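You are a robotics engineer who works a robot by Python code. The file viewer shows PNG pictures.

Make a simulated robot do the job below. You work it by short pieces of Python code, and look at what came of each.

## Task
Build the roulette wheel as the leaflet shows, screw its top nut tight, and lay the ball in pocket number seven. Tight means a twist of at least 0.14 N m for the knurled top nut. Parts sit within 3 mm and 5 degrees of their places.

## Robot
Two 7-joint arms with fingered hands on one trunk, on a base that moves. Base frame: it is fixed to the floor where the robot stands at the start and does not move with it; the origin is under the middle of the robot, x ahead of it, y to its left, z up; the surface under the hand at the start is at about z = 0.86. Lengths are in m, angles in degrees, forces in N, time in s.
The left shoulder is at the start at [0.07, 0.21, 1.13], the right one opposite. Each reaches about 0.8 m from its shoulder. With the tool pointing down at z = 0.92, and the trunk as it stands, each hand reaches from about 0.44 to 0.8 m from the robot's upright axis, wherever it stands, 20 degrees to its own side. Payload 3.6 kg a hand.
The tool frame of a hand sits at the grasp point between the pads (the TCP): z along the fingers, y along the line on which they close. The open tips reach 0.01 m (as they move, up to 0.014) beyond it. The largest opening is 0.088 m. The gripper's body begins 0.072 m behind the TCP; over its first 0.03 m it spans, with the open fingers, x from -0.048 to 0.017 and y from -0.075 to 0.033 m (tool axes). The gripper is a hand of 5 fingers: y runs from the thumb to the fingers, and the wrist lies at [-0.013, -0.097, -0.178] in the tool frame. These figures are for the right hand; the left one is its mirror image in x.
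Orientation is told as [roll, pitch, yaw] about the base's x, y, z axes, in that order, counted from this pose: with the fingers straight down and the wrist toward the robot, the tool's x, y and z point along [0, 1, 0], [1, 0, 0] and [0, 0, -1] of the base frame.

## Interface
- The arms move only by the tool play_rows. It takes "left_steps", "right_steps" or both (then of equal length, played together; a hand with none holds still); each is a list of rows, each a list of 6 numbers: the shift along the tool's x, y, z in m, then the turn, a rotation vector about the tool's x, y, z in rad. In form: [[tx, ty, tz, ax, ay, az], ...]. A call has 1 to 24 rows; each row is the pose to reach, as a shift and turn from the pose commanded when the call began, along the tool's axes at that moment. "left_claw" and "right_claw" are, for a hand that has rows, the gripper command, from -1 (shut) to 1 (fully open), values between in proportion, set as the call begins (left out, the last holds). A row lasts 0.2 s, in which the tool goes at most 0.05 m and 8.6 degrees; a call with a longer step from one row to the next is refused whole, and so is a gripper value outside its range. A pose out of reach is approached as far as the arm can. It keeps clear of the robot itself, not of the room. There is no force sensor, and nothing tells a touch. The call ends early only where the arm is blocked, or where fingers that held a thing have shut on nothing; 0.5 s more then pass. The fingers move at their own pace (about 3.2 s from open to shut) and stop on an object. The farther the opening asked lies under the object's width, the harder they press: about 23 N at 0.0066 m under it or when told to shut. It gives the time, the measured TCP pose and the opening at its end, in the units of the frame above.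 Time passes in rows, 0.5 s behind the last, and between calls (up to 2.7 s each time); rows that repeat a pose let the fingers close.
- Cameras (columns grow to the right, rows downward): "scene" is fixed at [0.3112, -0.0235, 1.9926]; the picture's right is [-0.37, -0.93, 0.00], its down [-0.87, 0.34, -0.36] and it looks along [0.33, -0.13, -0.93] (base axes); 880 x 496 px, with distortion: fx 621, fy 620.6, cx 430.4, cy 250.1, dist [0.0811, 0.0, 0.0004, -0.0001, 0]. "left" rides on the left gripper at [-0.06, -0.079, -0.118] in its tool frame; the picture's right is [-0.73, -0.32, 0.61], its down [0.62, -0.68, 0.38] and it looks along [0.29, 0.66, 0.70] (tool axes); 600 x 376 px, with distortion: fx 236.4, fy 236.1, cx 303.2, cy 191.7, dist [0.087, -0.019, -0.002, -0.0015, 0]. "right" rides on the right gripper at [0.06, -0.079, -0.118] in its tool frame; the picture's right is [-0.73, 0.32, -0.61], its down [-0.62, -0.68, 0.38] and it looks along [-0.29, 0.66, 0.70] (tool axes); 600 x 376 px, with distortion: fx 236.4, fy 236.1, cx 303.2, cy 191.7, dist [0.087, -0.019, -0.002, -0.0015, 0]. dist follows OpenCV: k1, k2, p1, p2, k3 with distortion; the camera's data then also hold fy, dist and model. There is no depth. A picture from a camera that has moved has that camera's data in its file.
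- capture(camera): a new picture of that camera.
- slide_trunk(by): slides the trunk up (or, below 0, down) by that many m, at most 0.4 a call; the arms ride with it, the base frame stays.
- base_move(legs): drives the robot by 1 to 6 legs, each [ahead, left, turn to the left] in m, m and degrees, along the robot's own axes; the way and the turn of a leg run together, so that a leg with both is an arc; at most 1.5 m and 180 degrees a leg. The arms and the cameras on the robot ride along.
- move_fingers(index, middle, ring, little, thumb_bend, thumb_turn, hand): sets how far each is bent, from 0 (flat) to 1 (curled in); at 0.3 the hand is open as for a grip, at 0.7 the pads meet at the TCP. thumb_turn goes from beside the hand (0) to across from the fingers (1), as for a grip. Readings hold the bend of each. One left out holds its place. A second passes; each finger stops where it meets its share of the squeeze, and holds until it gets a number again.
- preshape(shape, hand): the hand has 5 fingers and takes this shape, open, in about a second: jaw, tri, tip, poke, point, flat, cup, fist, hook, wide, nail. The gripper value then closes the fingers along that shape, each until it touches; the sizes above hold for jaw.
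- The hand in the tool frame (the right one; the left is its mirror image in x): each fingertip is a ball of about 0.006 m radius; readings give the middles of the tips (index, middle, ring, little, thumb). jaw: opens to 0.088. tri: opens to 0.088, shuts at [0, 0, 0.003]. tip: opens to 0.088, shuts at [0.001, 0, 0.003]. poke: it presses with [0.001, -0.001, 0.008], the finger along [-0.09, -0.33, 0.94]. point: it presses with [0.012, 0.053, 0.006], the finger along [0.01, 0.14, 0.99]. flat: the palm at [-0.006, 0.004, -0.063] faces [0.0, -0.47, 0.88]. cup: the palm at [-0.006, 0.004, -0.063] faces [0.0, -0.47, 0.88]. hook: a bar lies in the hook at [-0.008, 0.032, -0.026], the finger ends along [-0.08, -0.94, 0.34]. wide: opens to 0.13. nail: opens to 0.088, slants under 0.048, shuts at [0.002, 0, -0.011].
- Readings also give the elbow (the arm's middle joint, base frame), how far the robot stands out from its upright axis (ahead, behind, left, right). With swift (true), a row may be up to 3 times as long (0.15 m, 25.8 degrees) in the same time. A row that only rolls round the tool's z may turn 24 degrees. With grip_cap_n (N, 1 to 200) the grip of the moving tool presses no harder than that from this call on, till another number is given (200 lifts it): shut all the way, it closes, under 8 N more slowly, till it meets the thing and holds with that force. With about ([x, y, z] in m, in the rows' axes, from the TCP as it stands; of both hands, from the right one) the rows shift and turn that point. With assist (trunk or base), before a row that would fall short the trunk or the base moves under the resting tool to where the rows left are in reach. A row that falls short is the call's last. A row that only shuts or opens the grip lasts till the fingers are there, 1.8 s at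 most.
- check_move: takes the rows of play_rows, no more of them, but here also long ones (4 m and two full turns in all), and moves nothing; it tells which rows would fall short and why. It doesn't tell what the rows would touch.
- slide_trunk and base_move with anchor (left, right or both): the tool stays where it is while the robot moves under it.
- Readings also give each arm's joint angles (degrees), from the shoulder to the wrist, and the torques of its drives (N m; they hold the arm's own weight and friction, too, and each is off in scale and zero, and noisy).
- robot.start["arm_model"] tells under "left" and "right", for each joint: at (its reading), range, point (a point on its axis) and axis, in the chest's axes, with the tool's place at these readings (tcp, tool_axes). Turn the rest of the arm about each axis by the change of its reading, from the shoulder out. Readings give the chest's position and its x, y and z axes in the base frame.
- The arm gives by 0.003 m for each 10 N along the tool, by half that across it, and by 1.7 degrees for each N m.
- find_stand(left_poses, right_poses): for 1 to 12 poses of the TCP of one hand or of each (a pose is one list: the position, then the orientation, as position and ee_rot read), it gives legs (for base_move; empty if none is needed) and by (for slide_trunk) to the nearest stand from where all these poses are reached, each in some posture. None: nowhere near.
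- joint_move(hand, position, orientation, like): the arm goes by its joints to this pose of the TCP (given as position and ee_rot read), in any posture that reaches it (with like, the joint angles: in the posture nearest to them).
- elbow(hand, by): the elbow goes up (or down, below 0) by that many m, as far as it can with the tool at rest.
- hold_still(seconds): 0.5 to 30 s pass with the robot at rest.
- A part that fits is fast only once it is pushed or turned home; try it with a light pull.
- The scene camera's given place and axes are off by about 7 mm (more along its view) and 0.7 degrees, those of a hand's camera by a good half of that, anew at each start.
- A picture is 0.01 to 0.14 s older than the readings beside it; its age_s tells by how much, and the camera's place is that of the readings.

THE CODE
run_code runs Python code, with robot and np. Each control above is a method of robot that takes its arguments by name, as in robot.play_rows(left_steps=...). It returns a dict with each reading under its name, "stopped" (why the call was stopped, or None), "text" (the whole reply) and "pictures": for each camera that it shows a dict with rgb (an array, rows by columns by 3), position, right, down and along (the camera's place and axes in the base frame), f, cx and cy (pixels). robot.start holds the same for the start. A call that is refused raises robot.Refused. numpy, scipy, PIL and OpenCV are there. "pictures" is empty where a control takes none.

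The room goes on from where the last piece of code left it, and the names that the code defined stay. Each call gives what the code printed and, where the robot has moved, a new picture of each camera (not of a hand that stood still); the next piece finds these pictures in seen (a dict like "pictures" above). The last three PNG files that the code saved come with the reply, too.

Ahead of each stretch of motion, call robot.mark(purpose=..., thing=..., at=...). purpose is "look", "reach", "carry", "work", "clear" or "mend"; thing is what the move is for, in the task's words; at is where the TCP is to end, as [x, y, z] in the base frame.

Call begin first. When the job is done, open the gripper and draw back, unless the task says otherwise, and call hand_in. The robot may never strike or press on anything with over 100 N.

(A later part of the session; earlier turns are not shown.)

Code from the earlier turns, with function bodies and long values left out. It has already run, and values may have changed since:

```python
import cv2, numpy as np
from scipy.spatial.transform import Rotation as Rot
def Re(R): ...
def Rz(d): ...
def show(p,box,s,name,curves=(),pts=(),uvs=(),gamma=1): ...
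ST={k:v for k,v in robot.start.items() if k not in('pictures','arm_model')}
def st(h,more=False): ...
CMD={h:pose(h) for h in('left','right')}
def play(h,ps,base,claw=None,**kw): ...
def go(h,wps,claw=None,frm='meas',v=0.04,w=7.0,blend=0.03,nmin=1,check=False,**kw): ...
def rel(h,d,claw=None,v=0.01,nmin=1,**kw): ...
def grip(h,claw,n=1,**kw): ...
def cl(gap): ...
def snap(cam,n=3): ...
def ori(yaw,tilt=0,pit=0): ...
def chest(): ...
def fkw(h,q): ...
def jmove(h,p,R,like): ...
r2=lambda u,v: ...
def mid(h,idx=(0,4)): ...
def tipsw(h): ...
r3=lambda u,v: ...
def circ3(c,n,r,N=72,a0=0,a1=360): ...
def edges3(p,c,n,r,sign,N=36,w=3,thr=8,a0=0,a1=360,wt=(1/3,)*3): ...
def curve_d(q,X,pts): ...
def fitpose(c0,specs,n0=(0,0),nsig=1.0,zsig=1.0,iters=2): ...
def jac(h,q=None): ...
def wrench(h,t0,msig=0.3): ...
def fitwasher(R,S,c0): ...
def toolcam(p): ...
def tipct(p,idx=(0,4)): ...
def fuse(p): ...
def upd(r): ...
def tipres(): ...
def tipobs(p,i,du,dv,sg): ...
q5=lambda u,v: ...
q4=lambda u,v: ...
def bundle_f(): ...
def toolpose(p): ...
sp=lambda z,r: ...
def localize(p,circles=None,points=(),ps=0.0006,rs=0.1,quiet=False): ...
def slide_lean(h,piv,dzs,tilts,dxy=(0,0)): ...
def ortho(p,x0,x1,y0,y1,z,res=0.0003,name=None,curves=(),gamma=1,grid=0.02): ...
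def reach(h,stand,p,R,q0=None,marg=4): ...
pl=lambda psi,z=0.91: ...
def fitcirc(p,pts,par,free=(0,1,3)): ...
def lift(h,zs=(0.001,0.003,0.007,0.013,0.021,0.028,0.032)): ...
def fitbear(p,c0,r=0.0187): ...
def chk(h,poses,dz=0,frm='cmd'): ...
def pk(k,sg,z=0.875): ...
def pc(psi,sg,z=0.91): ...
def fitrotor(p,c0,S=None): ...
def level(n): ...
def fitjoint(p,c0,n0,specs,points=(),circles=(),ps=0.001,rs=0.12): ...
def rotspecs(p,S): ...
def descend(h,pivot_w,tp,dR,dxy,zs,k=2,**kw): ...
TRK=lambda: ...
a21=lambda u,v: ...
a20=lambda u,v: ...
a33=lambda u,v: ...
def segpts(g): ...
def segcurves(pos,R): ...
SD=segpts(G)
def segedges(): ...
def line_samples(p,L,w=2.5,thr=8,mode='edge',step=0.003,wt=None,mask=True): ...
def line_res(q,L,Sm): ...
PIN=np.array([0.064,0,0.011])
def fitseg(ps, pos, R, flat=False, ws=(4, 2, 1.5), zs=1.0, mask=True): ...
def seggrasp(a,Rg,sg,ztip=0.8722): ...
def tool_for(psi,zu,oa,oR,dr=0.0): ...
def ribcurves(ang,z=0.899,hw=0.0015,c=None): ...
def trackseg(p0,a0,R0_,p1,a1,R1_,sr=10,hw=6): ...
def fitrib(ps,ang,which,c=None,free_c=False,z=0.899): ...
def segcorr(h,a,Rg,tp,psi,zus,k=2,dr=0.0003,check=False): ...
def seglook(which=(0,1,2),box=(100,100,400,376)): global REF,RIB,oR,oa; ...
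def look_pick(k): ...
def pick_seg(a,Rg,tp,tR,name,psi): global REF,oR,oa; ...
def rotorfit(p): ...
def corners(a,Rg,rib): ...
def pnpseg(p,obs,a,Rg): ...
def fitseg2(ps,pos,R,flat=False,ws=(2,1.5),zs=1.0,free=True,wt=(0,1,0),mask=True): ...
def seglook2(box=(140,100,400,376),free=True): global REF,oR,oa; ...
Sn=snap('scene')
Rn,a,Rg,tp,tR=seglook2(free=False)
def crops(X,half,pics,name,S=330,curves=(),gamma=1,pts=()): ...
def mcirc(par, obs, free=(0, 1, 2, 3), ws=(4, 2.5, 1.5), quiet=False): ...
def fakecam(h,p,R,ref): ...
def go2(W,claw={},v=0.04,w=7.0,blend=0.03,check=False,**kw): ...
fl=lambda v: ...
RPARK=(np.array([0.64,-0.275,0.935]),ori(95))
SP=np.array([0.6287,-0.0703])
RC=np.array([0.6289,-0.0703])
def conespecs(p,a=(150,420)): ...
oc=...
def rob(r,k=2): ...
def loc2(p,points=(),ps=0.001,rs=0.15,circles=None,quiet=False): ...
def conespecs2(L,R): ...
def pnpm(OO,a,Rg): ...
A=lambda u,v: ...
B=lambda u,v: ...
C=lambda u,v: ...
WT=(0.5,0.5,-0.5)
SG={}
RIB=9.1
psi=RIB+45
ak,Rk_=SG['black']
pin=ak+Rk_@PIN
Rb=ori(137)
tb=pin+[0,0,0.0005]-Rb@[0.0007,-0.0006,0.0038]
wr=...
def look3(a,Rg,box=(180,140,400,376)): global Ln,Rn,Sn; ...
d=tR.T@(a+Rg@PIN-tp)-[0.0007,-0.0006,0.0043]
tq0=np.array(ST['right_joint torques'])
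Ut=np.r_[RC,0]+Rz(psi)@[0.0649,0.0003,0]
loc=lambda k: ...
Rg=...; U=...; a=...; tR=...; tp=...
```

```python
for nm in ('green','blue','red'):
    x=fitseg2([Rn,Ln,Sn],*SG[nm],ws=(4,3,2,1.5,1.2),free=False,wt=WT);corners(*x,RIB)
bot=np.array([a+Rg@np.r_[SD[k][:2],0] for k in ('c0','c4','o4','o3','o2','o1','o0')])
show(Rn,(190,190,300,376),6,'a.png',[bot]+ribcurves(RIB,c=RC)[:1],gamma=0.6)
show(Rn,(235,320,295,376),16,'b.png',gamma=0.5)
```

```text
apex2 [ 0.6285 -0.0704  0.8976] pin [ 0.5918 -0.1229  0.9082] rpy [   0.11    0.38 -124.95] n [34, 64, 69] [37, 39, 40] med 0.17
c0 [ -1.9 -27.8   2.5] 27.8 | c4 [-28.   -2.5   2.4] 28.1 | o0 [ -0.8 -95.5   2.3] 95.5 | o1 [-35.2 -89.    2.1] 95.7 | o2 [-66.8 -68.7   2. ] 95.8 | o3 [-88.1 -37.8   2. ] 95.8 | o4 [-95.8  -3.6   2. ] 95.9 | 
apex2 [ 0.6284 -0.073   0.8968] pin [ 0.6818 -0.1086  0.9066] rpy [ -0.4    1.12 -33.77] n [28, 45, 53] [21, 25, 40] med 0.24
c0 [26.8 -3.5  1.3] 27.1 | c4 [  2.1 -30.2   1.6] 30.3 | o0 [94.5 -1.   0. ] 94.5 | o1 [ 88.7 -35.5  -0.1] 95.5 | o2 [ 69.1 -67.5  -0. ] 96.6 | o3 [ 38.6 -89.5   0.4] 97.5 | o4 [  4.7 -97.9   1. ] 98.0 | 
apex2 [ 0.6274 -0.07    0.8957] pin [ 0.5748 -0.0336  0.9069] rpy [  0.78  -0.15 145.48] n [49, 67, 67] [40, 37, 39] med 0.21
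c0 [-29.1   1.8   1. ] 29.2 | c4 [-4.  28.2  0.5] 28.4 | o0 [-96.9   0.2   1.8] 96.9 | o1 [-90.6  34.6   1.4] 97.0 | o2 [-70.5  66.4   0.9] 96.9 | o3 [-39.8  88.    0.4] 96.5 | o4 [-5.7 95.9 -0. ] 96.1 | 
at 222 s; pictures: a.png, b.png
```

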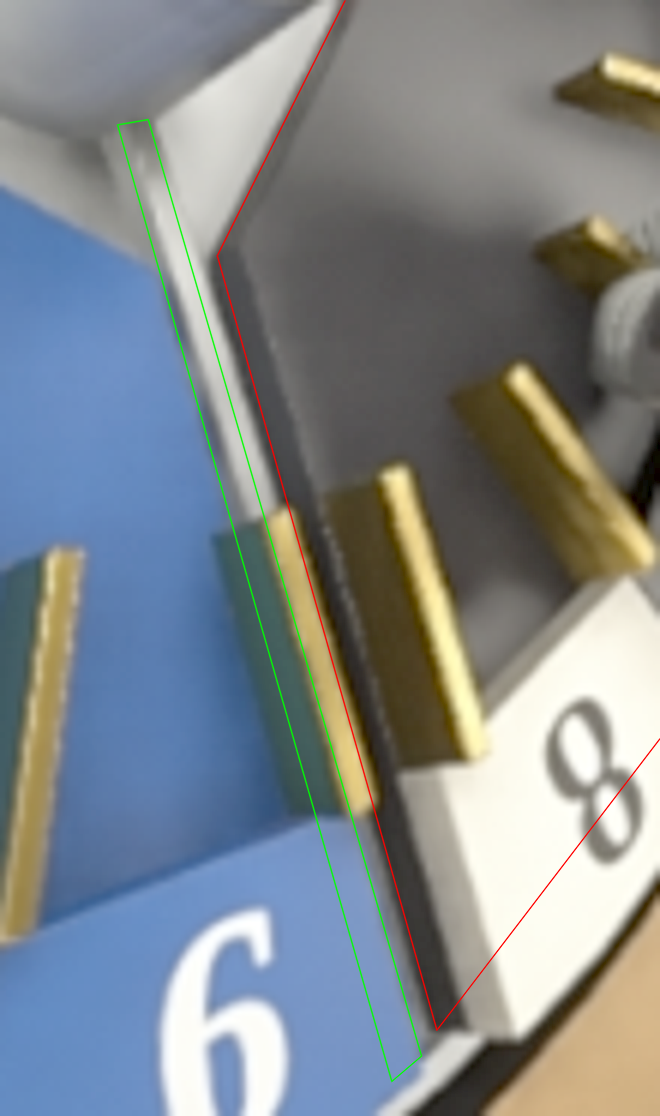

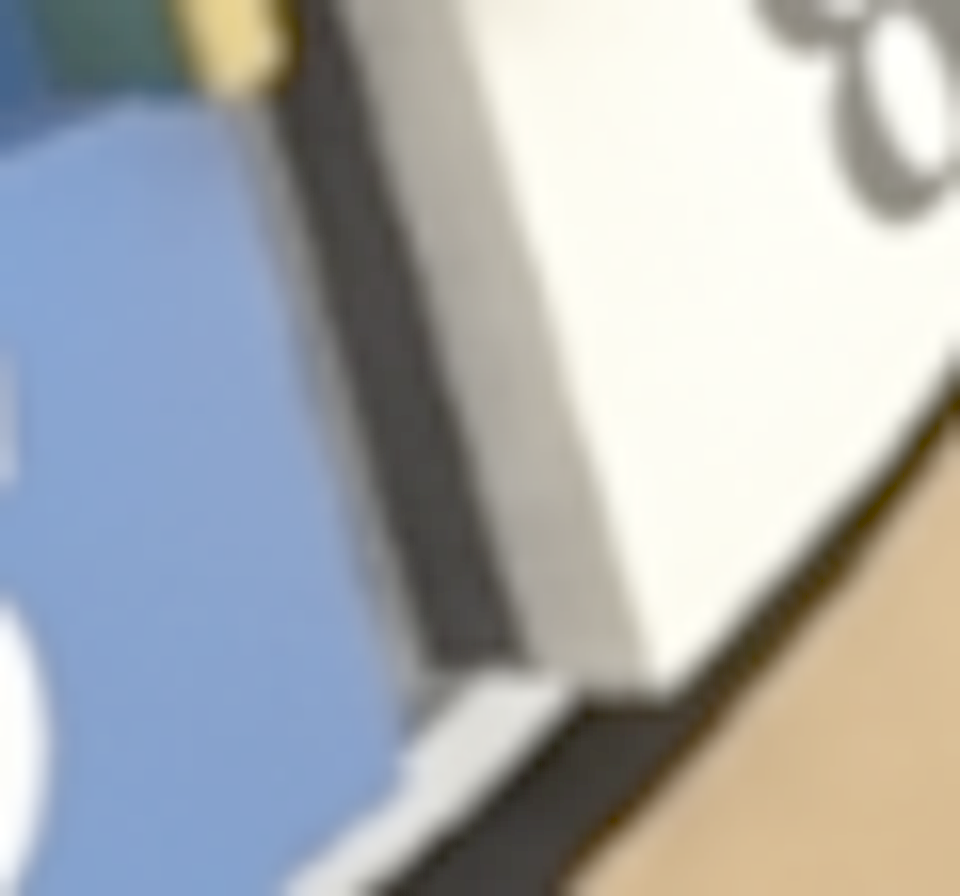

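```python
RIB=10.0;psi=RIB+45
def rotang(ps_):
    o=[]
    for nm,d in (('green',-135),('red',135)):
        a0,R0_=SG[nm];y0=Rot.from_matrix(R0_).as_euler('xyz',degrees=True)[2];dR=Rz(RIB-9.1)
        x=fitseg2(ps_,np.r_[RC,0]+dR@(a0-np.r_[RC,0]),dR@R0_,ws=(3,2,1.2),free=False,wt=WT)
        az=lambda a,R:np.degrees(np.arctan2(*((a+R@[0.08,0,0.011])[:2]-RC)[::-1]))
        o.append(9.1+az(*x)-az(a0,R0_))
    print('rotor',np.round(o,2));return float(np.mean(o))
U=a+Rg@[0.064,0,0];rv=Rot.from_matrix(ori(137.8)@CMD['right'][1].T).as_rotvec()
descend('right',U,tp,Rot.from_rotvec(rv*0.6).as_matrix(),(0,0),(-0.002,-0.004,-0.005),k=3)
a,Rg,tp,tR=look3(a+[0,0,0.002],Rg)
RIB=rotang([Rn,Ln,Sn]);corners(a,Rg,RIB)
```

```text
right t 223.0 [0.6666, -0.0142, 0.9155] [-1.3, -1.2, 137.5] gap 0.0 q [76.4, 11.4, -107.2, 58.8, 129.6, -68.9, -104.3] tq [16.26, -0.68, 4.69, -0.03, 0.41, -0.18, 0.05]
own [ 0.21 -0.9   0.7 ] [-0.03 -0.08  0.02] sd [0.45 0.54 0.2 ] n [43] med 0.11
own [ 0.26 -0.13  0.19] [0.09 0.16 0.01] sd [0.58 0.52 0.61] n [100] med 0.1
apex2 [ 0.6293 -0.0706  0.904 ] pin [ 0.6659 -0.0173  0.9104] rpy [-2.56  4.09 55.12] n [40, 33, 30] [26, 26, 29] med 0.21
c0 [ 2.2 27.2  6.7] 27.3 | c4 [28.   1.7  8.3] 28.1 | o0 [ 2.  94.8  1.1] 94.8 | o1 [36.2 87.8  1.1] 95.0 | o2 [67.6 67.1  2.2] 95.2 | o3 [88.5 36.   4.3] 95.6 | o4 [95.8  1.9  7. ] 95.8 | 
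pin in tool [ 0.0021 -0.0009  0.0049] tcp [ 0.6666 -0.0153  0.9153] cmd [ 0.6652 -0.015   0.9164]
apex2 [ 0.6286 -0.0706  0.8975] pin [ 0.5921 -0.1234  0.9071] rpy [   0.33    1.25 -124.57] n [39, 61, 69] [36, 38, 40] med 0.17
apex2 [ 0.6274 -0.0705  0.897 ] pin [ 0.5743 -0.0344  0.907 ] rpy [  0.11   0.91 145.81] n [51, 52, 63] [32, 37, 40] med 0.15
rotor [10.37 10.81]
c0 [ 2.5 27.2  6.7] 27.3 | c4 [28.1  1.4  8.3] 28.1 | o0 [ 2.9 94.8  1.1] 94.8 | o1 [37.1 87.4  1.1] 95.0 | o2 [68.3 66.4  2.2] 95.2 | o3 [88.9 35.1  4.3] 95.6 | o4 [95.8  0.9  7. ] 95.8 |
at 223 s; pictures: scene, a.png, b.png
```

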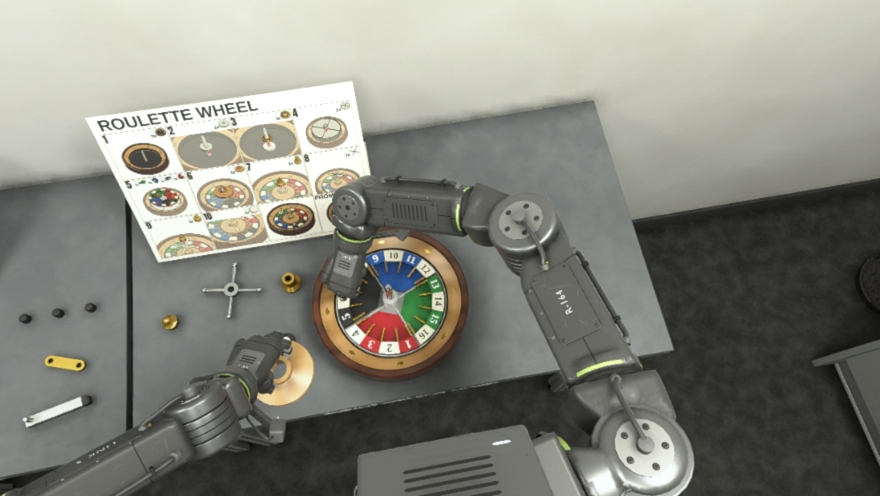

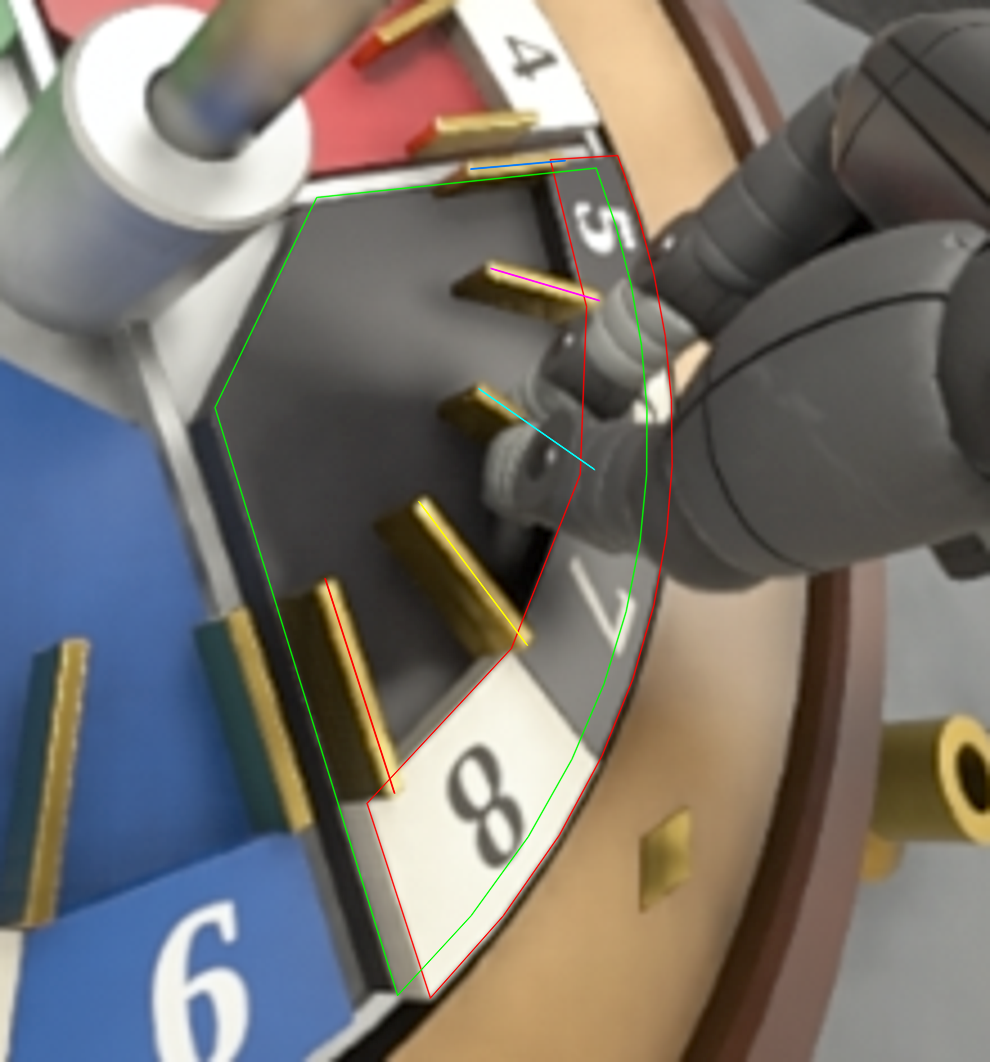

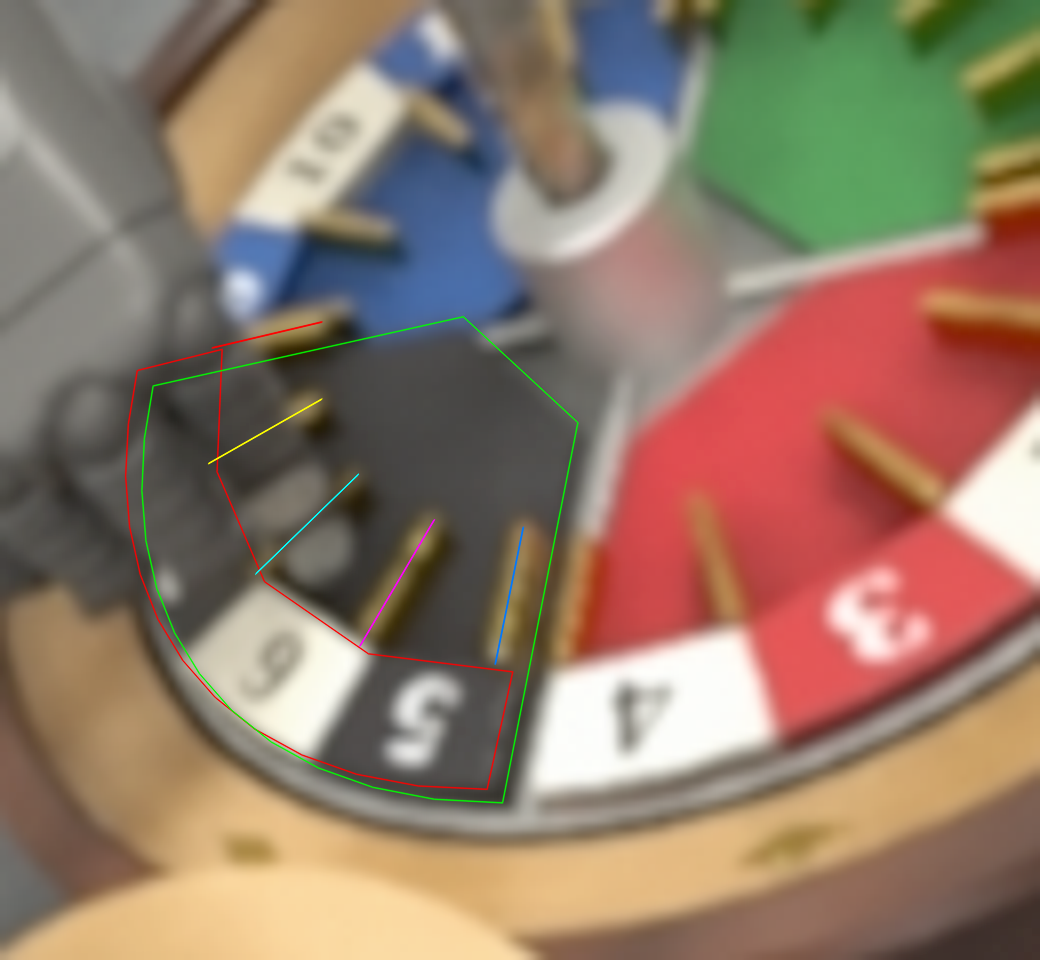

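```python
U=a+Rg@[0.064,0,0];dl=Rz(RIB)@[-0.0002,0.0021,0]
p,R=CMD['right'];play('right',[(p+[0,0,0.001],R),(p+[0,0,0.001]+dl/2,Rz(0.2)@R),(p+[0,0,0.001]+dl,Rz(0.4)@R)],CMD['right'])
a,Rg,tp,tR=look3(a+dl+[0,0,0.001],Rg)
RIB=rotang([Rn,Ln,Sn]);corners(a,Rg,RIB)
```

```text
own [ 0.04 -0.96 -0.23] [-0.04  0.01  0.02] sd [0.45 0.55 0.21] n [40] med 0.15
own [ 0.34 -0.23  0.1 ] [0.08 0.17 0.01] sd [0.58 0.52 0.62] n [102] med 0.11
apex2 [ 0.6294 -0.0704  0.905 ] pin [ 0.6648 -0.0163  0.9117] rpy [-2.79  3.8  56.29] n [42, 31, 26] [24, 25, 29] med 0.23
c0 [ 2.1 27.5  7.8] 27.5 | c4 [28.2  2.2  9.5] 28.3 | o0 [ 1.2 95.   2.3] 95.0 | o1 [35.5 88.4  2.4] 95.2 | o2 [67.1 68.   3.7] 95.5 | o3 [88.3 37.2  6. ] 95.8 | o4 [95.9  3.1  8.7] 96.0 | 
pin in tool [ 0.0021 -0.0009  0.0051] tcp [ 0.6655 -0.0143  0.9169] cmd [ 0.6646 -0.013   0.9174]
apex2 [ 0.6285 -0.0706  0.8974] pin [ 0.5921 -0.1235  0.907 ] rpy [   0.32    1.21 -124.56] n [38, 60, 70] [35, 38, 40] med 0.17
apex2 [ 0.6273 -0.0706  0.8968] pin [ 0.5743 -0.0345  0.9069] rpy [  0.21   0.82 145.79] n [51, 52, 63] [32, 37, 40] med 0.17
rotor [10.38 10.85]
c0 [ 2.1 27.5  7.8] 27.5 | c4 [28.2  2.2  9.5] 28.3 | o0 [ 1.2 95.   2.3] 95.0 | o1 [35.5 88.3  2.4] 95.2 | o2 [67.1 68.   3.7] 95.5 | o3 [88.3 37.1  6. ] 95.8 | o4 [95.9  3.1  8.7] 96.0 |
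at 224 s; pictures: scene, a.png, b.png
```

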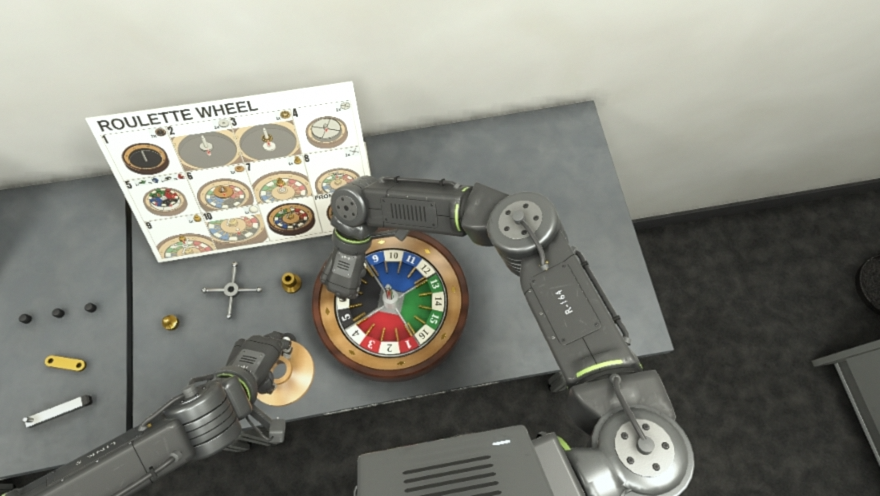

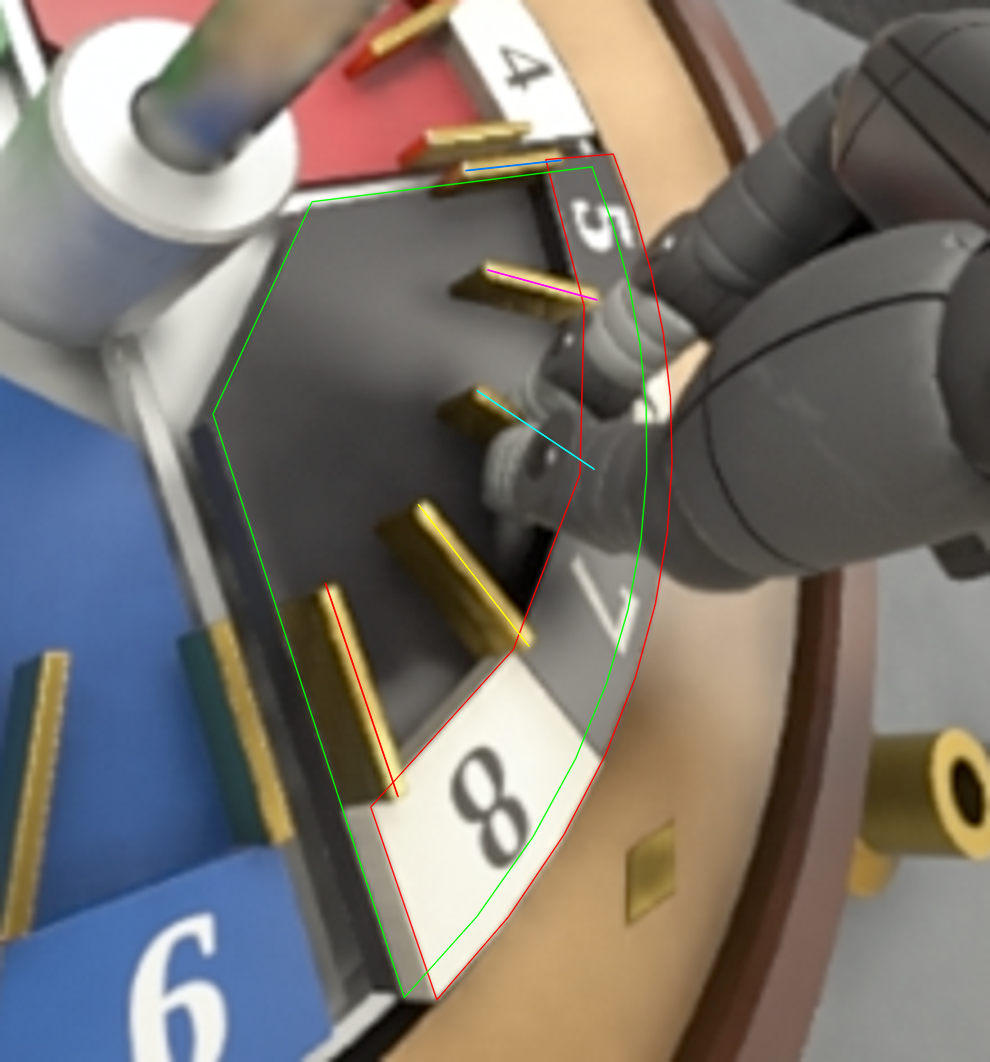

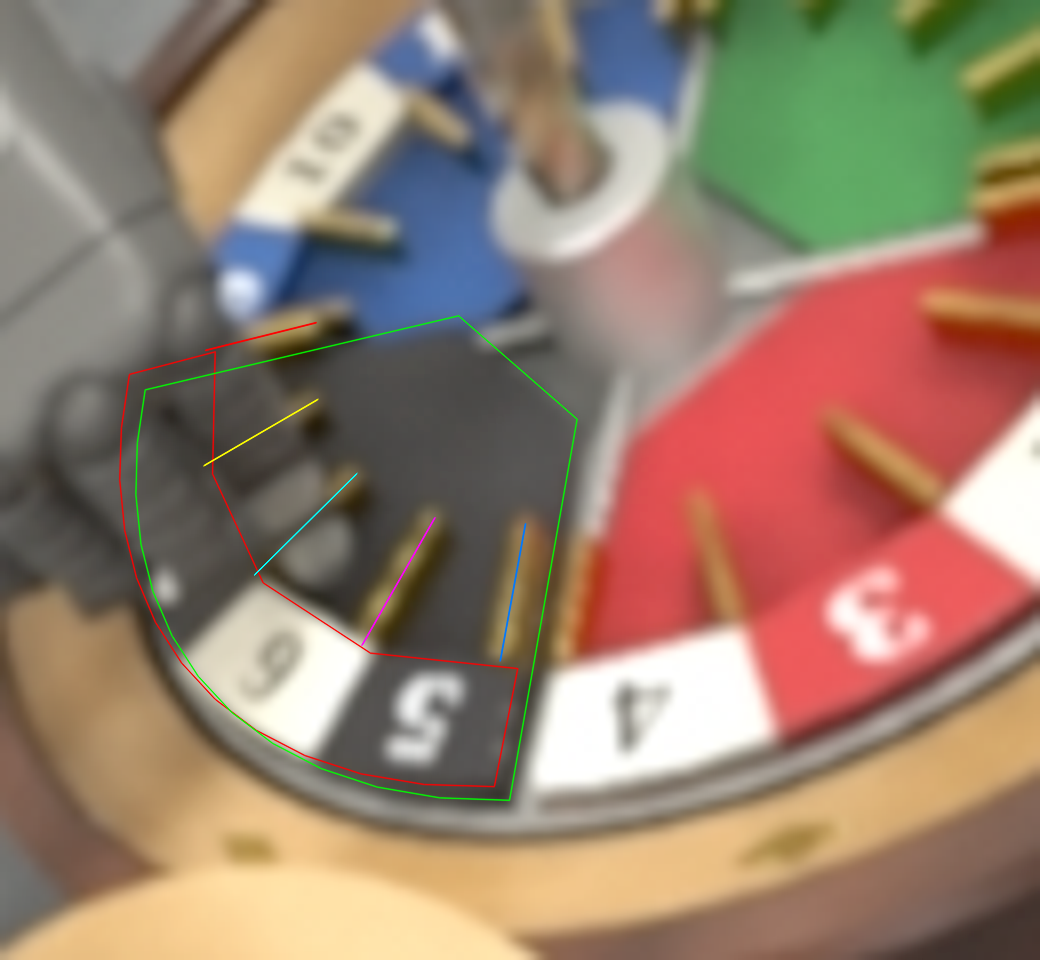

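```python
U=a+Rg@np.r_[SD['o1'][:2],0];yw=Rot.from_matrix(Rg).as_euler('xyz',degrees=True)[2];dR=Rz(yw-0.2)@Rg.T;dl=Rz(72)@[0.0008,0,0]
p,R=CMD['right'];rv=Rot.from_matrix(dR).as_rotvec();arm=tp-U;ps=[]
for f_,g_ in ((0,0.7),(0.2,1),(0.45,1),(0.75,1),(1,1)):
    Ra=Rot.from_rotvec(rv*f_).as_matrix();ps.append((p+Ra@arm-arm+dl*g_,Ra@R))
play('right',ps,CMD['right']);st('right');wrench('right',tq0,0.05)
a,Rg,tp,tR=look3(U+dl+dR@(a-U),dR@Rg)
RIB=rotang([Rn,Ln,Sn]);corners(a,Rg,RIB)
```

```text
right t 225.4 [0.6655, -0.0139, 0.9147] [-4.5, -4.4, 137.8] gap 0.0 q [75.6, 13.1, -106.8, 59.2, 133.0, -67.7, -109.0] tq [15.6, -0.81, 5.25, -0.13, 0.73, 0.05, 0.02]
F [ 0.8 -2.1  0.5] M [-0.037 -0.028  0.031] res [ 0.9 -1.1  0.   0.9 -1.1 -0.1  0.4]
own [ 0.36 -1.07 -0.19] [-0.16 -0.12  0.02] sd [0.46 0.57 0.22] n [39] med 0.18
own [ 0.29 -0.23  0.16] [0.08 0.18 0.01] sd [0.58 0.51 0.61] n [98] med 0.11
apex2 [ 0.6292 -0.0694  0.8967] pin [ 0.6656 -0.0167  0.9075] rpy [ 0.69  0.17 55.49] n [42, 30, 27] [24, 26, 25] med 0.17
c0 [ 2.5 28.5  1.8] 28.6 | c4 [28.2  2.8  1.4] 28.3 | o0 [ 2.7 96.3  2.3] 96.3 | o1 [37.  89.1  1.9] 96.5 | o2 [68.2 68.2  1.4] 96.4 | o3 [88.9 36.9  1. ] 96.3 | o4 [96.   2.7  0.7] 96.0 | 
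pin in tool [ 0.0021 -0.0008  0.0054] tcp [ 0.6664 -0.0152  0.9131] cmd [ 0.6647 -0.0138  0.9142]
apex2 [ 0.6287 -0.0707  0.8967] pin [ 0.5917 -0.1231  0.9068] rpy [   0.27    0.83 -125.25] n [37, 60, 68] [35, 39, 40] med 0.19
apex2 [ 0.6277 -0.0702  0.8959] pin [ 0.5751 -0.0336  0.9064] rpy [  0.01   0.45 145.21] n [50, 63, 66] [38, 37, 40] med 0.2
rotor [9.84 9.93]
c0 [ 2.2 28.6  1.8] 28.6 | c4 [28.2  3.1  1.4] 28.3 | o0 [ 1.5 96.3  2.3] 96.3 | o1 [35.8 89.6  1.9] 96.5 | o2 [67.3 69.1  1.4] 96.4 | o3 [88.4 38.1  1. ] 96.3 | o4 [95.9  3.9  0.7] 96.0 |
at 225 s; pictures: scene, right, a.png, b.png
```

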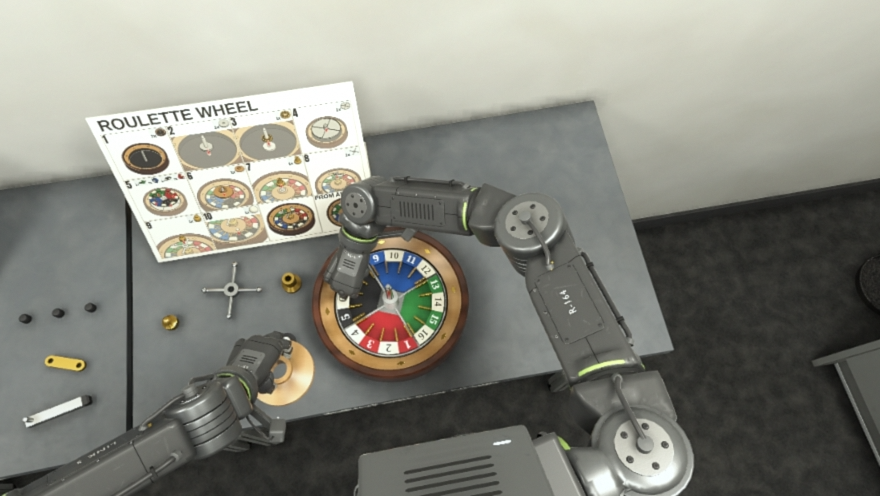

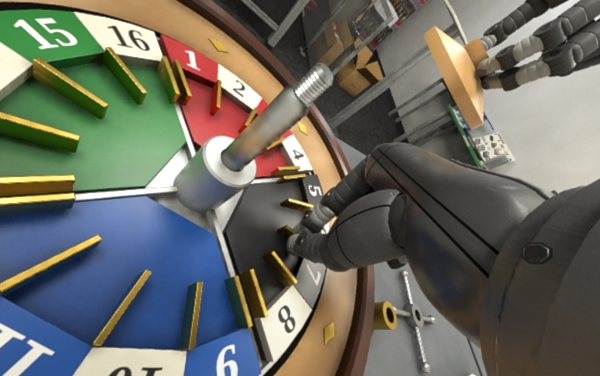

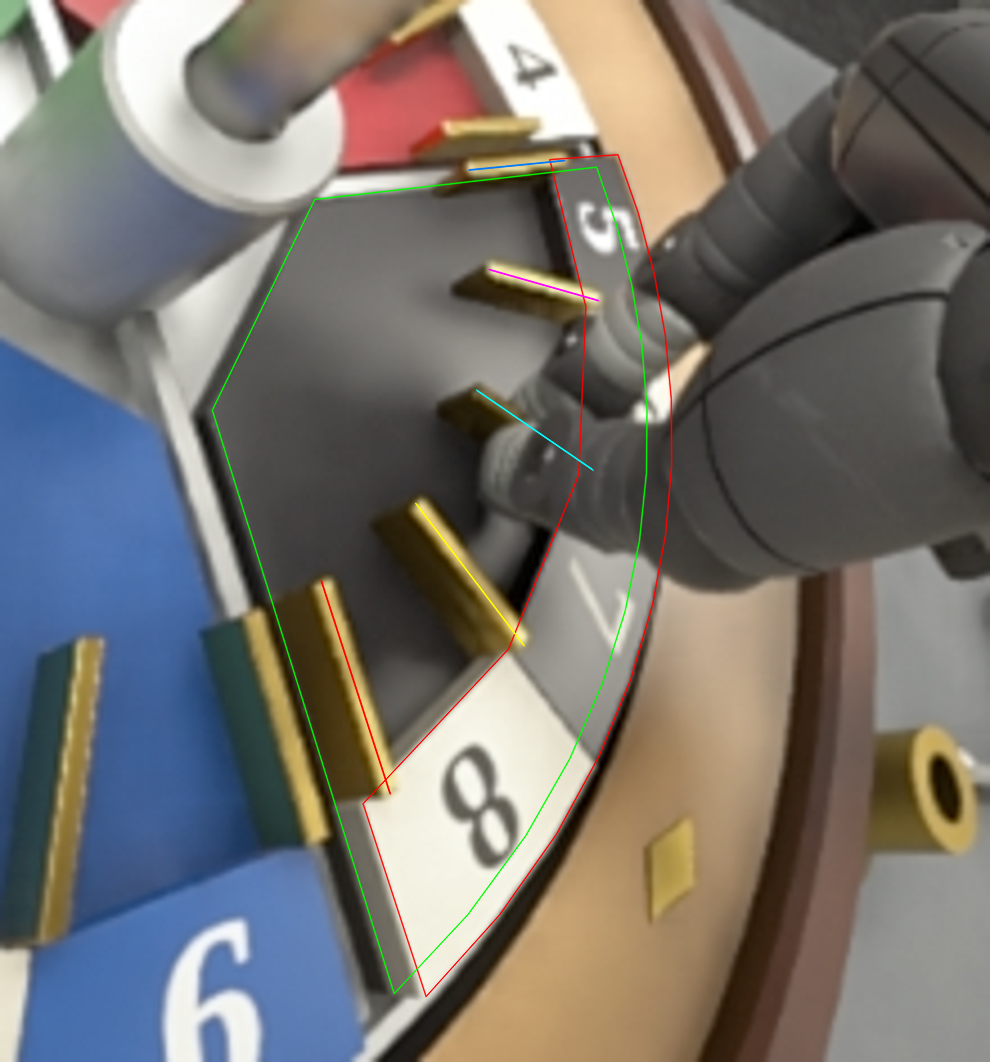

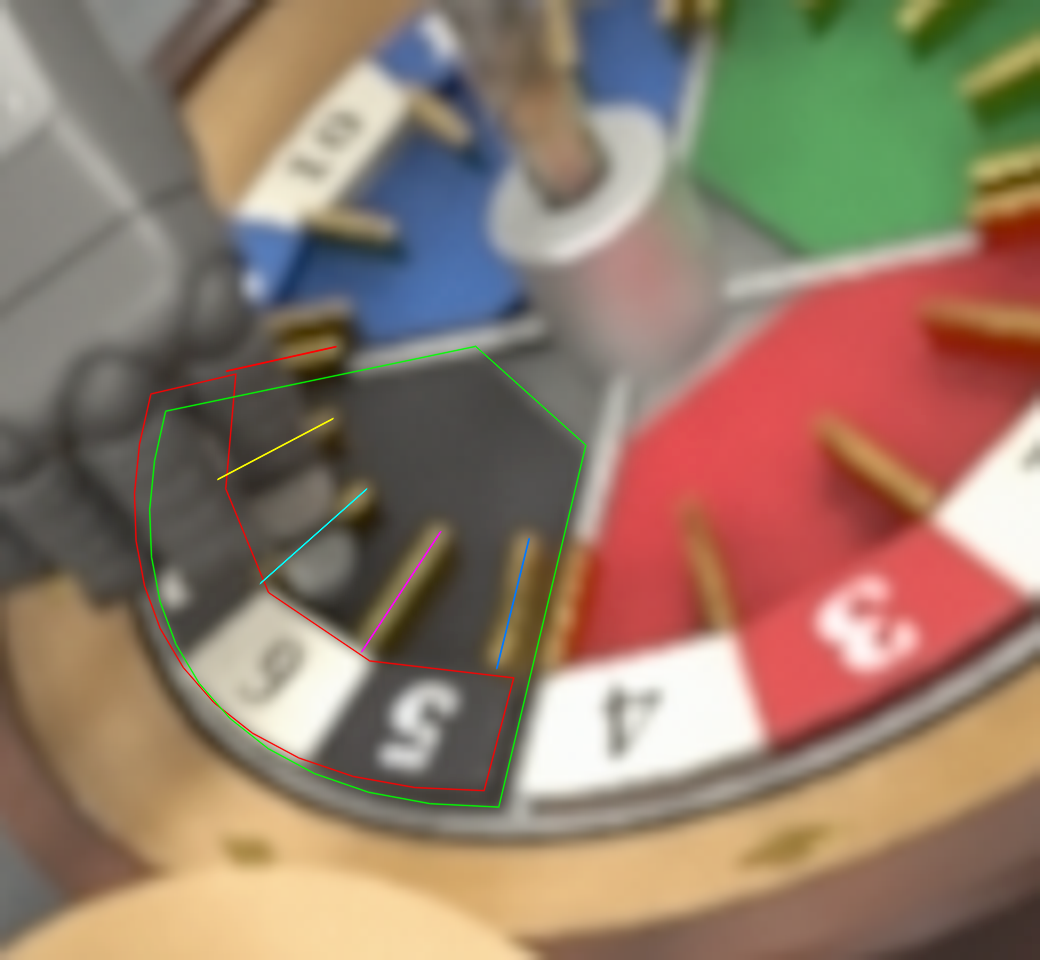

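```python
rel('right',[0,0,-0.0013],v=0.004)
robot.mark(purpose="clear", thing="black segment", at=fl(RPARK[0]))
grip('right',cl(0.013))
p,R=CMD['right']
wr=[(p+[0,0,0.025],R),(p+[0.004,0.002,0.085],ori(136)),(np.array([0.69,-0.10,1.02]),ori(122)),(np.array([0.67,-0.22,1.0]),ori(103)),RPARK]
go('right',wr,frm='cmd',v=0.035,blend=0.02)
L67=fuse(snap('left'));loc2(L67);R67=fuse(snap('right'));loc2(R67);S67=snap('scene')
RIB=rotang([R67,L67,S67])
SG2={}
for nm,d in (('red',135),('black',45),('blue',-45),('green',-135)):
    s0=(np.r_[RC,0.8953]+(Rz(RIB+d)@[0.001,0,0]),Rz(RIB+d))
    print(nm);SG2[nm]=fitseg2([L67,R67,S67],*s0,ws=(2,1.5,1.2),free=False,wt=WT);corners(*SG2[nm],RIB)
show(L67,(310,30,500,190),6,'c.png')
show(R67,(270,40,420,190),7,'b.png',[sp(0.9918,0.003),sp(0.931,0.0135)])
```

```text
right t 226.0 [0.6654, -0.0137, 0.9129] [-4.5, -4.4, 137.8] gap 0.0 q [75.5, 13.1, -106.8, 59.4, 133.0, -67.6, -108.9] tq [15.36, -0.71, 4.82, 0.24, 0.6, -0.03, 0.04]
right t 227.8 [0.6653, -0.0134, 0.9127] [-4.5, -4.4, 137.8] gap 0.0157 q [75.5, 13.1, -106.8, 59.3, 133.0, -67.6, -108.9] tq [15.34, -0.68, 4.75, 0.17, 0.46, -0.08, 0.1]
  tips [[0.0009, 0.0055, 0.002], [-0.007, -0.0029, -0.0415], [-0.0213, -0.0052, -0.049], [-0.0302, -0.0065, -0.0536], [0.0004, -0.0125, 0.0011]] bend [0.71, 0.95, 0.97, 0.98, 0.62, 1.0] elbow [0.551, -0.2703, 1.2068] chest [0.186, -0.02, 1.2894]
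right t 231.9 [0.6396, -0.2737, 0.935] [0.2, -0.1, 94.6] gap 0.0106 q [83.0, 59.8, -113.0, 90.3, 129.4, -50.8, -87.5] tq [11.75, 0.52, 5.34, -0.29, 0.37, 0.01, 0.07]
own [-0.31  0.2   0.73] [ 0.07  0.14 -0.01] sd [0.56 0.53 0.6 ] n [118] med 0.1
own [0.72 1.3  0.13] [-0.21  0.19 -0.06] sd [0.64 0.55 0.71] n [74] med 0.3
apex2 [ 0.6289 -0.0708  0.897 ] pin [ 0.5919 -0.1233  0.9069] rpy [   0.38    1.   -125.1 ] n [56, 62, 73] [38, 38, 40] med 0.21
apex2 [ 0.628  -0.0701  0.8949] pin [ 0.5752 -0.034   0.9059] rpy [  0.24  -0.09 145.74] n [62, 67, 65] [29, 40, 40] med 0.21
rotor [10.14 10.25]
red
apex2 [ 0.628  -0.0701  0.8948] pin [ 0.5752 -0.034   0.9059] rpy [  0.26  -0.09 145.78] n [65, 62, 65] [40, 29, 40] med 0.21
c0 [-28.5   2.1  -0. ] 28.6 | c4 [-3.1 28.1 -0.2] 28.2 | o0 [-96.3   1.4   0.2] 96.3 | o1 [-89.5  35.7   0.1] 96.4 | o2 [-69.   67.2  -0. ] 96.3 | o3 [-38.   88.3  -0.2] 96.2 | o4 [-3.8 95.8 -0.4] 95.9 | 
black
apex2 [ 0.6304 -0.0696  0.8956] pin [ 0.6661 -0.0163  0.9056] rpy [-0.28  0.86 56.12] n [63, 30, 54] [39, 17, 40] med 0.2
c0 [ 3.1 28.1  0.2] 28.3 | c4 [29.2  2.8  0.4] 29.4 | o0 [ 2.  95.9 -0.8] 95.9 | o1 [36.4 89.3 -0.9] 96.4 | o2 [68.  69.  -0.8] 96.9 | o3 [89.3 38.1 -0.5] 97.1 | o4 [97.   4.  -0.1] 97.1 | 
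blue
apex2 [ 0.6304 -0.0716  0.8965] pin [ 0.683  -0.1082  0.9068] rpy [  0.23   0.65 -34.8 ] n [55, 14, 59] [30, 0, 40] med 0.18
c0 [28.9 -3.5  1.4] 29.1 | c4 [  3.2 -29.2   1.2] 29.4 | o0 [96.7 -3.5  1. ] 96.7 | o1 [ 89.6 -37.8   0.7] 97.2 | o2 [ 68.7 -69.    0.5] 97.4 | o3 [ 37.5 -89.9   0.4] 97.4 | o4 [  3.2 -97.    0.5] 97.0 | 
green
apex2 [ 0.6288 -0.0707  0.8968] pin [ 0.592  -0.1232  0.9068] rpy [   0.2     0.83 -125.01] n [61, 57, 71] [38, 39, 40] med 0.22
c0 [ -2.3 -28.1   1.5] 28.2 | c4 [-27.9  -2.3   1.4] 28.0 | o0 [ -2.5 -95.8   1. ] 95.9 | o1 [-36.7 -88.6   0.6] 95.9 | o2 [-67.9 -67.7   0.4] 95.9 | o3 [-88.6 -36.3   0.4] 95.8 | o4 [-95.6  -2.1   0.5] 95.7 |
at 232 s; pictures: scene, right, c.png, b.png
```

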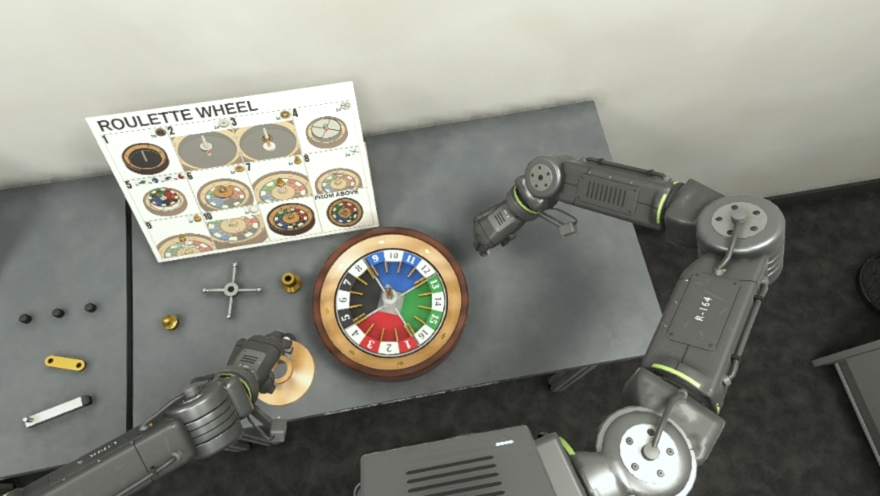

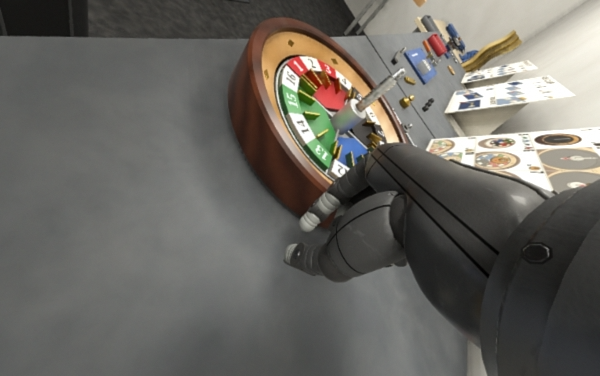

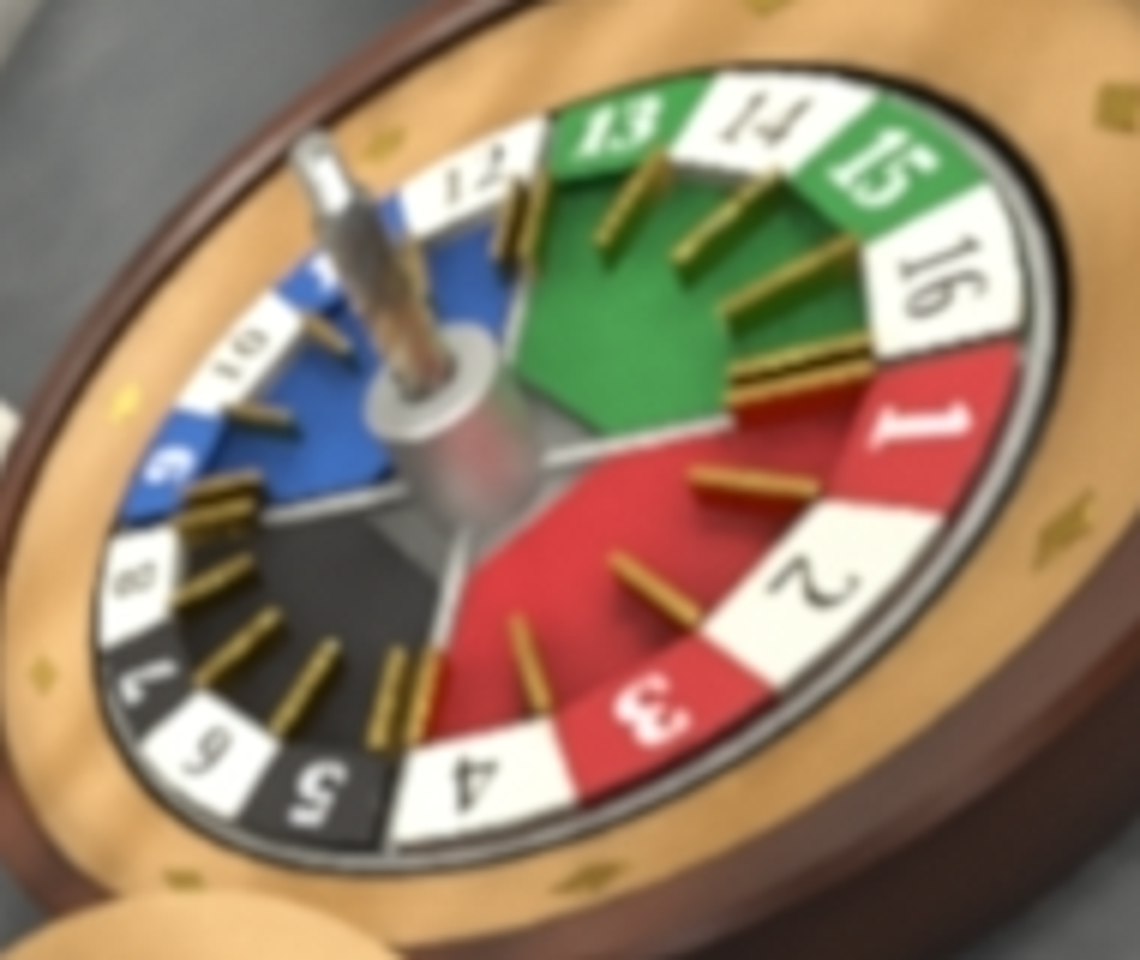

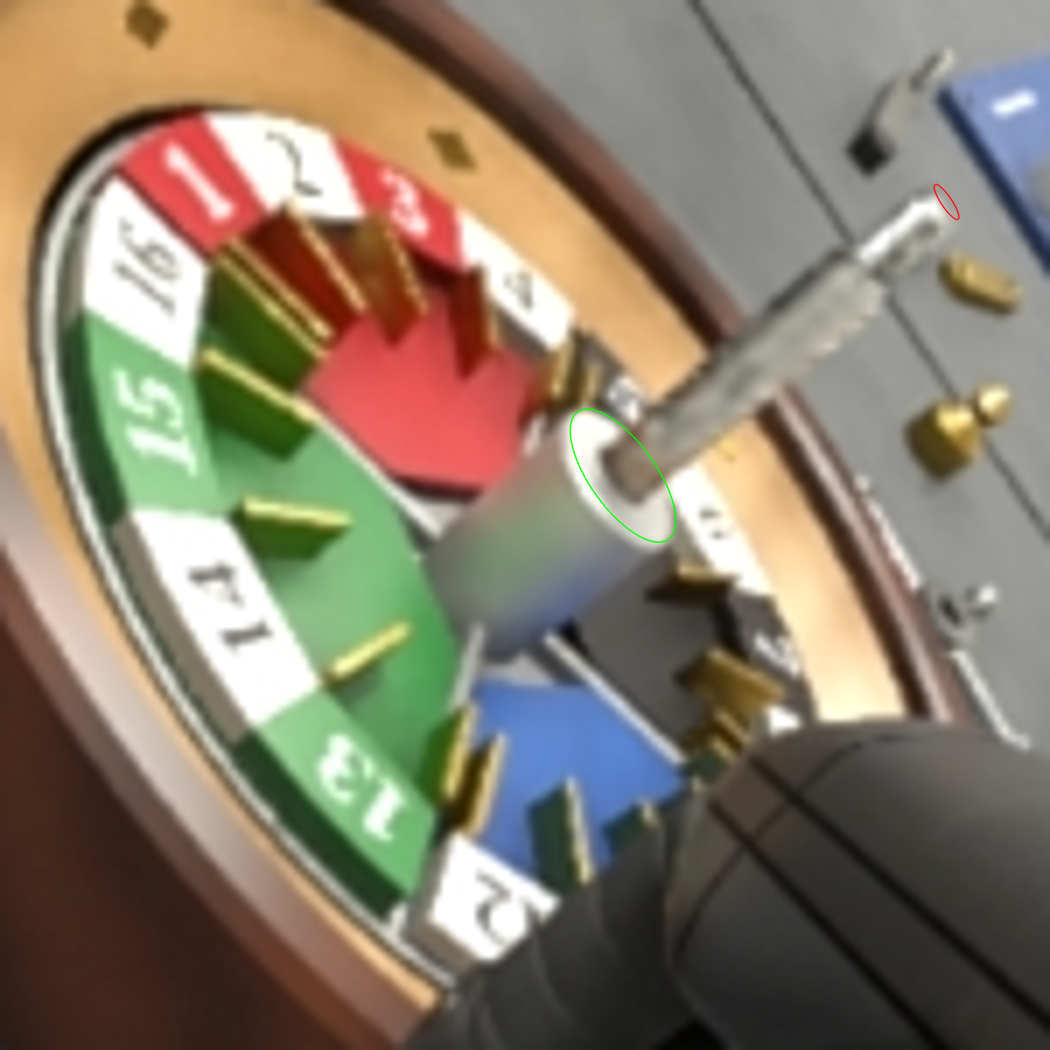

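```python
tp,tR=toolpose(L67);c,n,E=fitpose(tp+tR@oc,conespecs(L67,(150,400)),iters=3);oc=tR.T@(c-tp);on=tR.T@n;print(oc,on)
Rc=level(ori(-20)@on)@ori(-20);print(Re(Rc))
OFFL=np.array([0.0016,-0.0003,0])
t1=np.r_[RC,0.9355+0.0287]-Rc@oc+OFFL
robot.mark(purpose="carry", thing="wooden cone", at=fl(np.r_[SP,0.931]))
wp=[(np.array([0.60,0.02,1.048]),Rc),(np.r_[t1[:2],1.048],Rc),(t1,Rc)]
go('left',wp,frm='cmd',v=0.026,blend=0.02)
def conelook():
    global Ln,Rn
    Ln=fuse(snap('left'));tp,tR=loc2(Ln);Rn=fuse(snap('right'));loc2(Rn)
    c,n,E=fitpose(tp+tR@oc,conespecs2(Ln,Rn),iters=4);print('tcp',tp,'cmd',CMD['left'][0],tR.T@(c-tp),'bottom',c-0.0287*n)
    show(Ln,(230,140,450,360),4,'a.png',[circ3(c,n,0.021),circ3(c-0.0209*n,n,0.05)])
    show(Rn,(300,30,440,160),7,'b.png',[circ3(c,n,0.021),circ3(c-0.0209*n,n,0.05)])
    return c,n,tp,tR
c,n,tp,tR=conelook()
```

```text
c [0.5541 0.1312 1.0402] tilt [0.8776 1.2105] sd [0.06 0.04 0.1 ] [0.1 0.1] n [46, 44] rms 0.45
[-0.0003 -0.0008 -0.0002] [ 0.0114 -0.0036 -0.9999]
[  0.6559   0.2035 -19.9988]
left t 235.5 [0.6294, -0.0709, 0.9664] [0.8, 0.2, -20.1] gap 0.034 q [87.7, 13.5, -115.9, 110.4, 37.2, -65.7, 96.5] tq [13.45, -0.45, 4.84, 0.43, -0.61, 0.02, -0.1]
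own [-0.26  0.32  0.42] [0.03 0.11 0.01] sd [0.39 0.48 0.33] n [69] med 0.19
own [ 0.02 -0.49  0.05] [ 0.    0.09 -0.01] sd [0.64 0.69 0.72] n [51] med 0.2
c [ 0.6284 -0.0707  0.9664] tilt [-0.5757 -1.1716] sd [0.04 0.06 0.1 ] [0.1 0.1] n [40, 14, 16, 31, 17] rms 0.28
tcp [ 0.6291 -0.0708  0.9663] cmd [ 0.6314 -0.0706  0.964 ] [-0.0002 -0.0007 -0.0001] bottom [ 0.6287 -0.0701  0.9377]
at 236 s; pictures: scene, left, a.png, b.png
```

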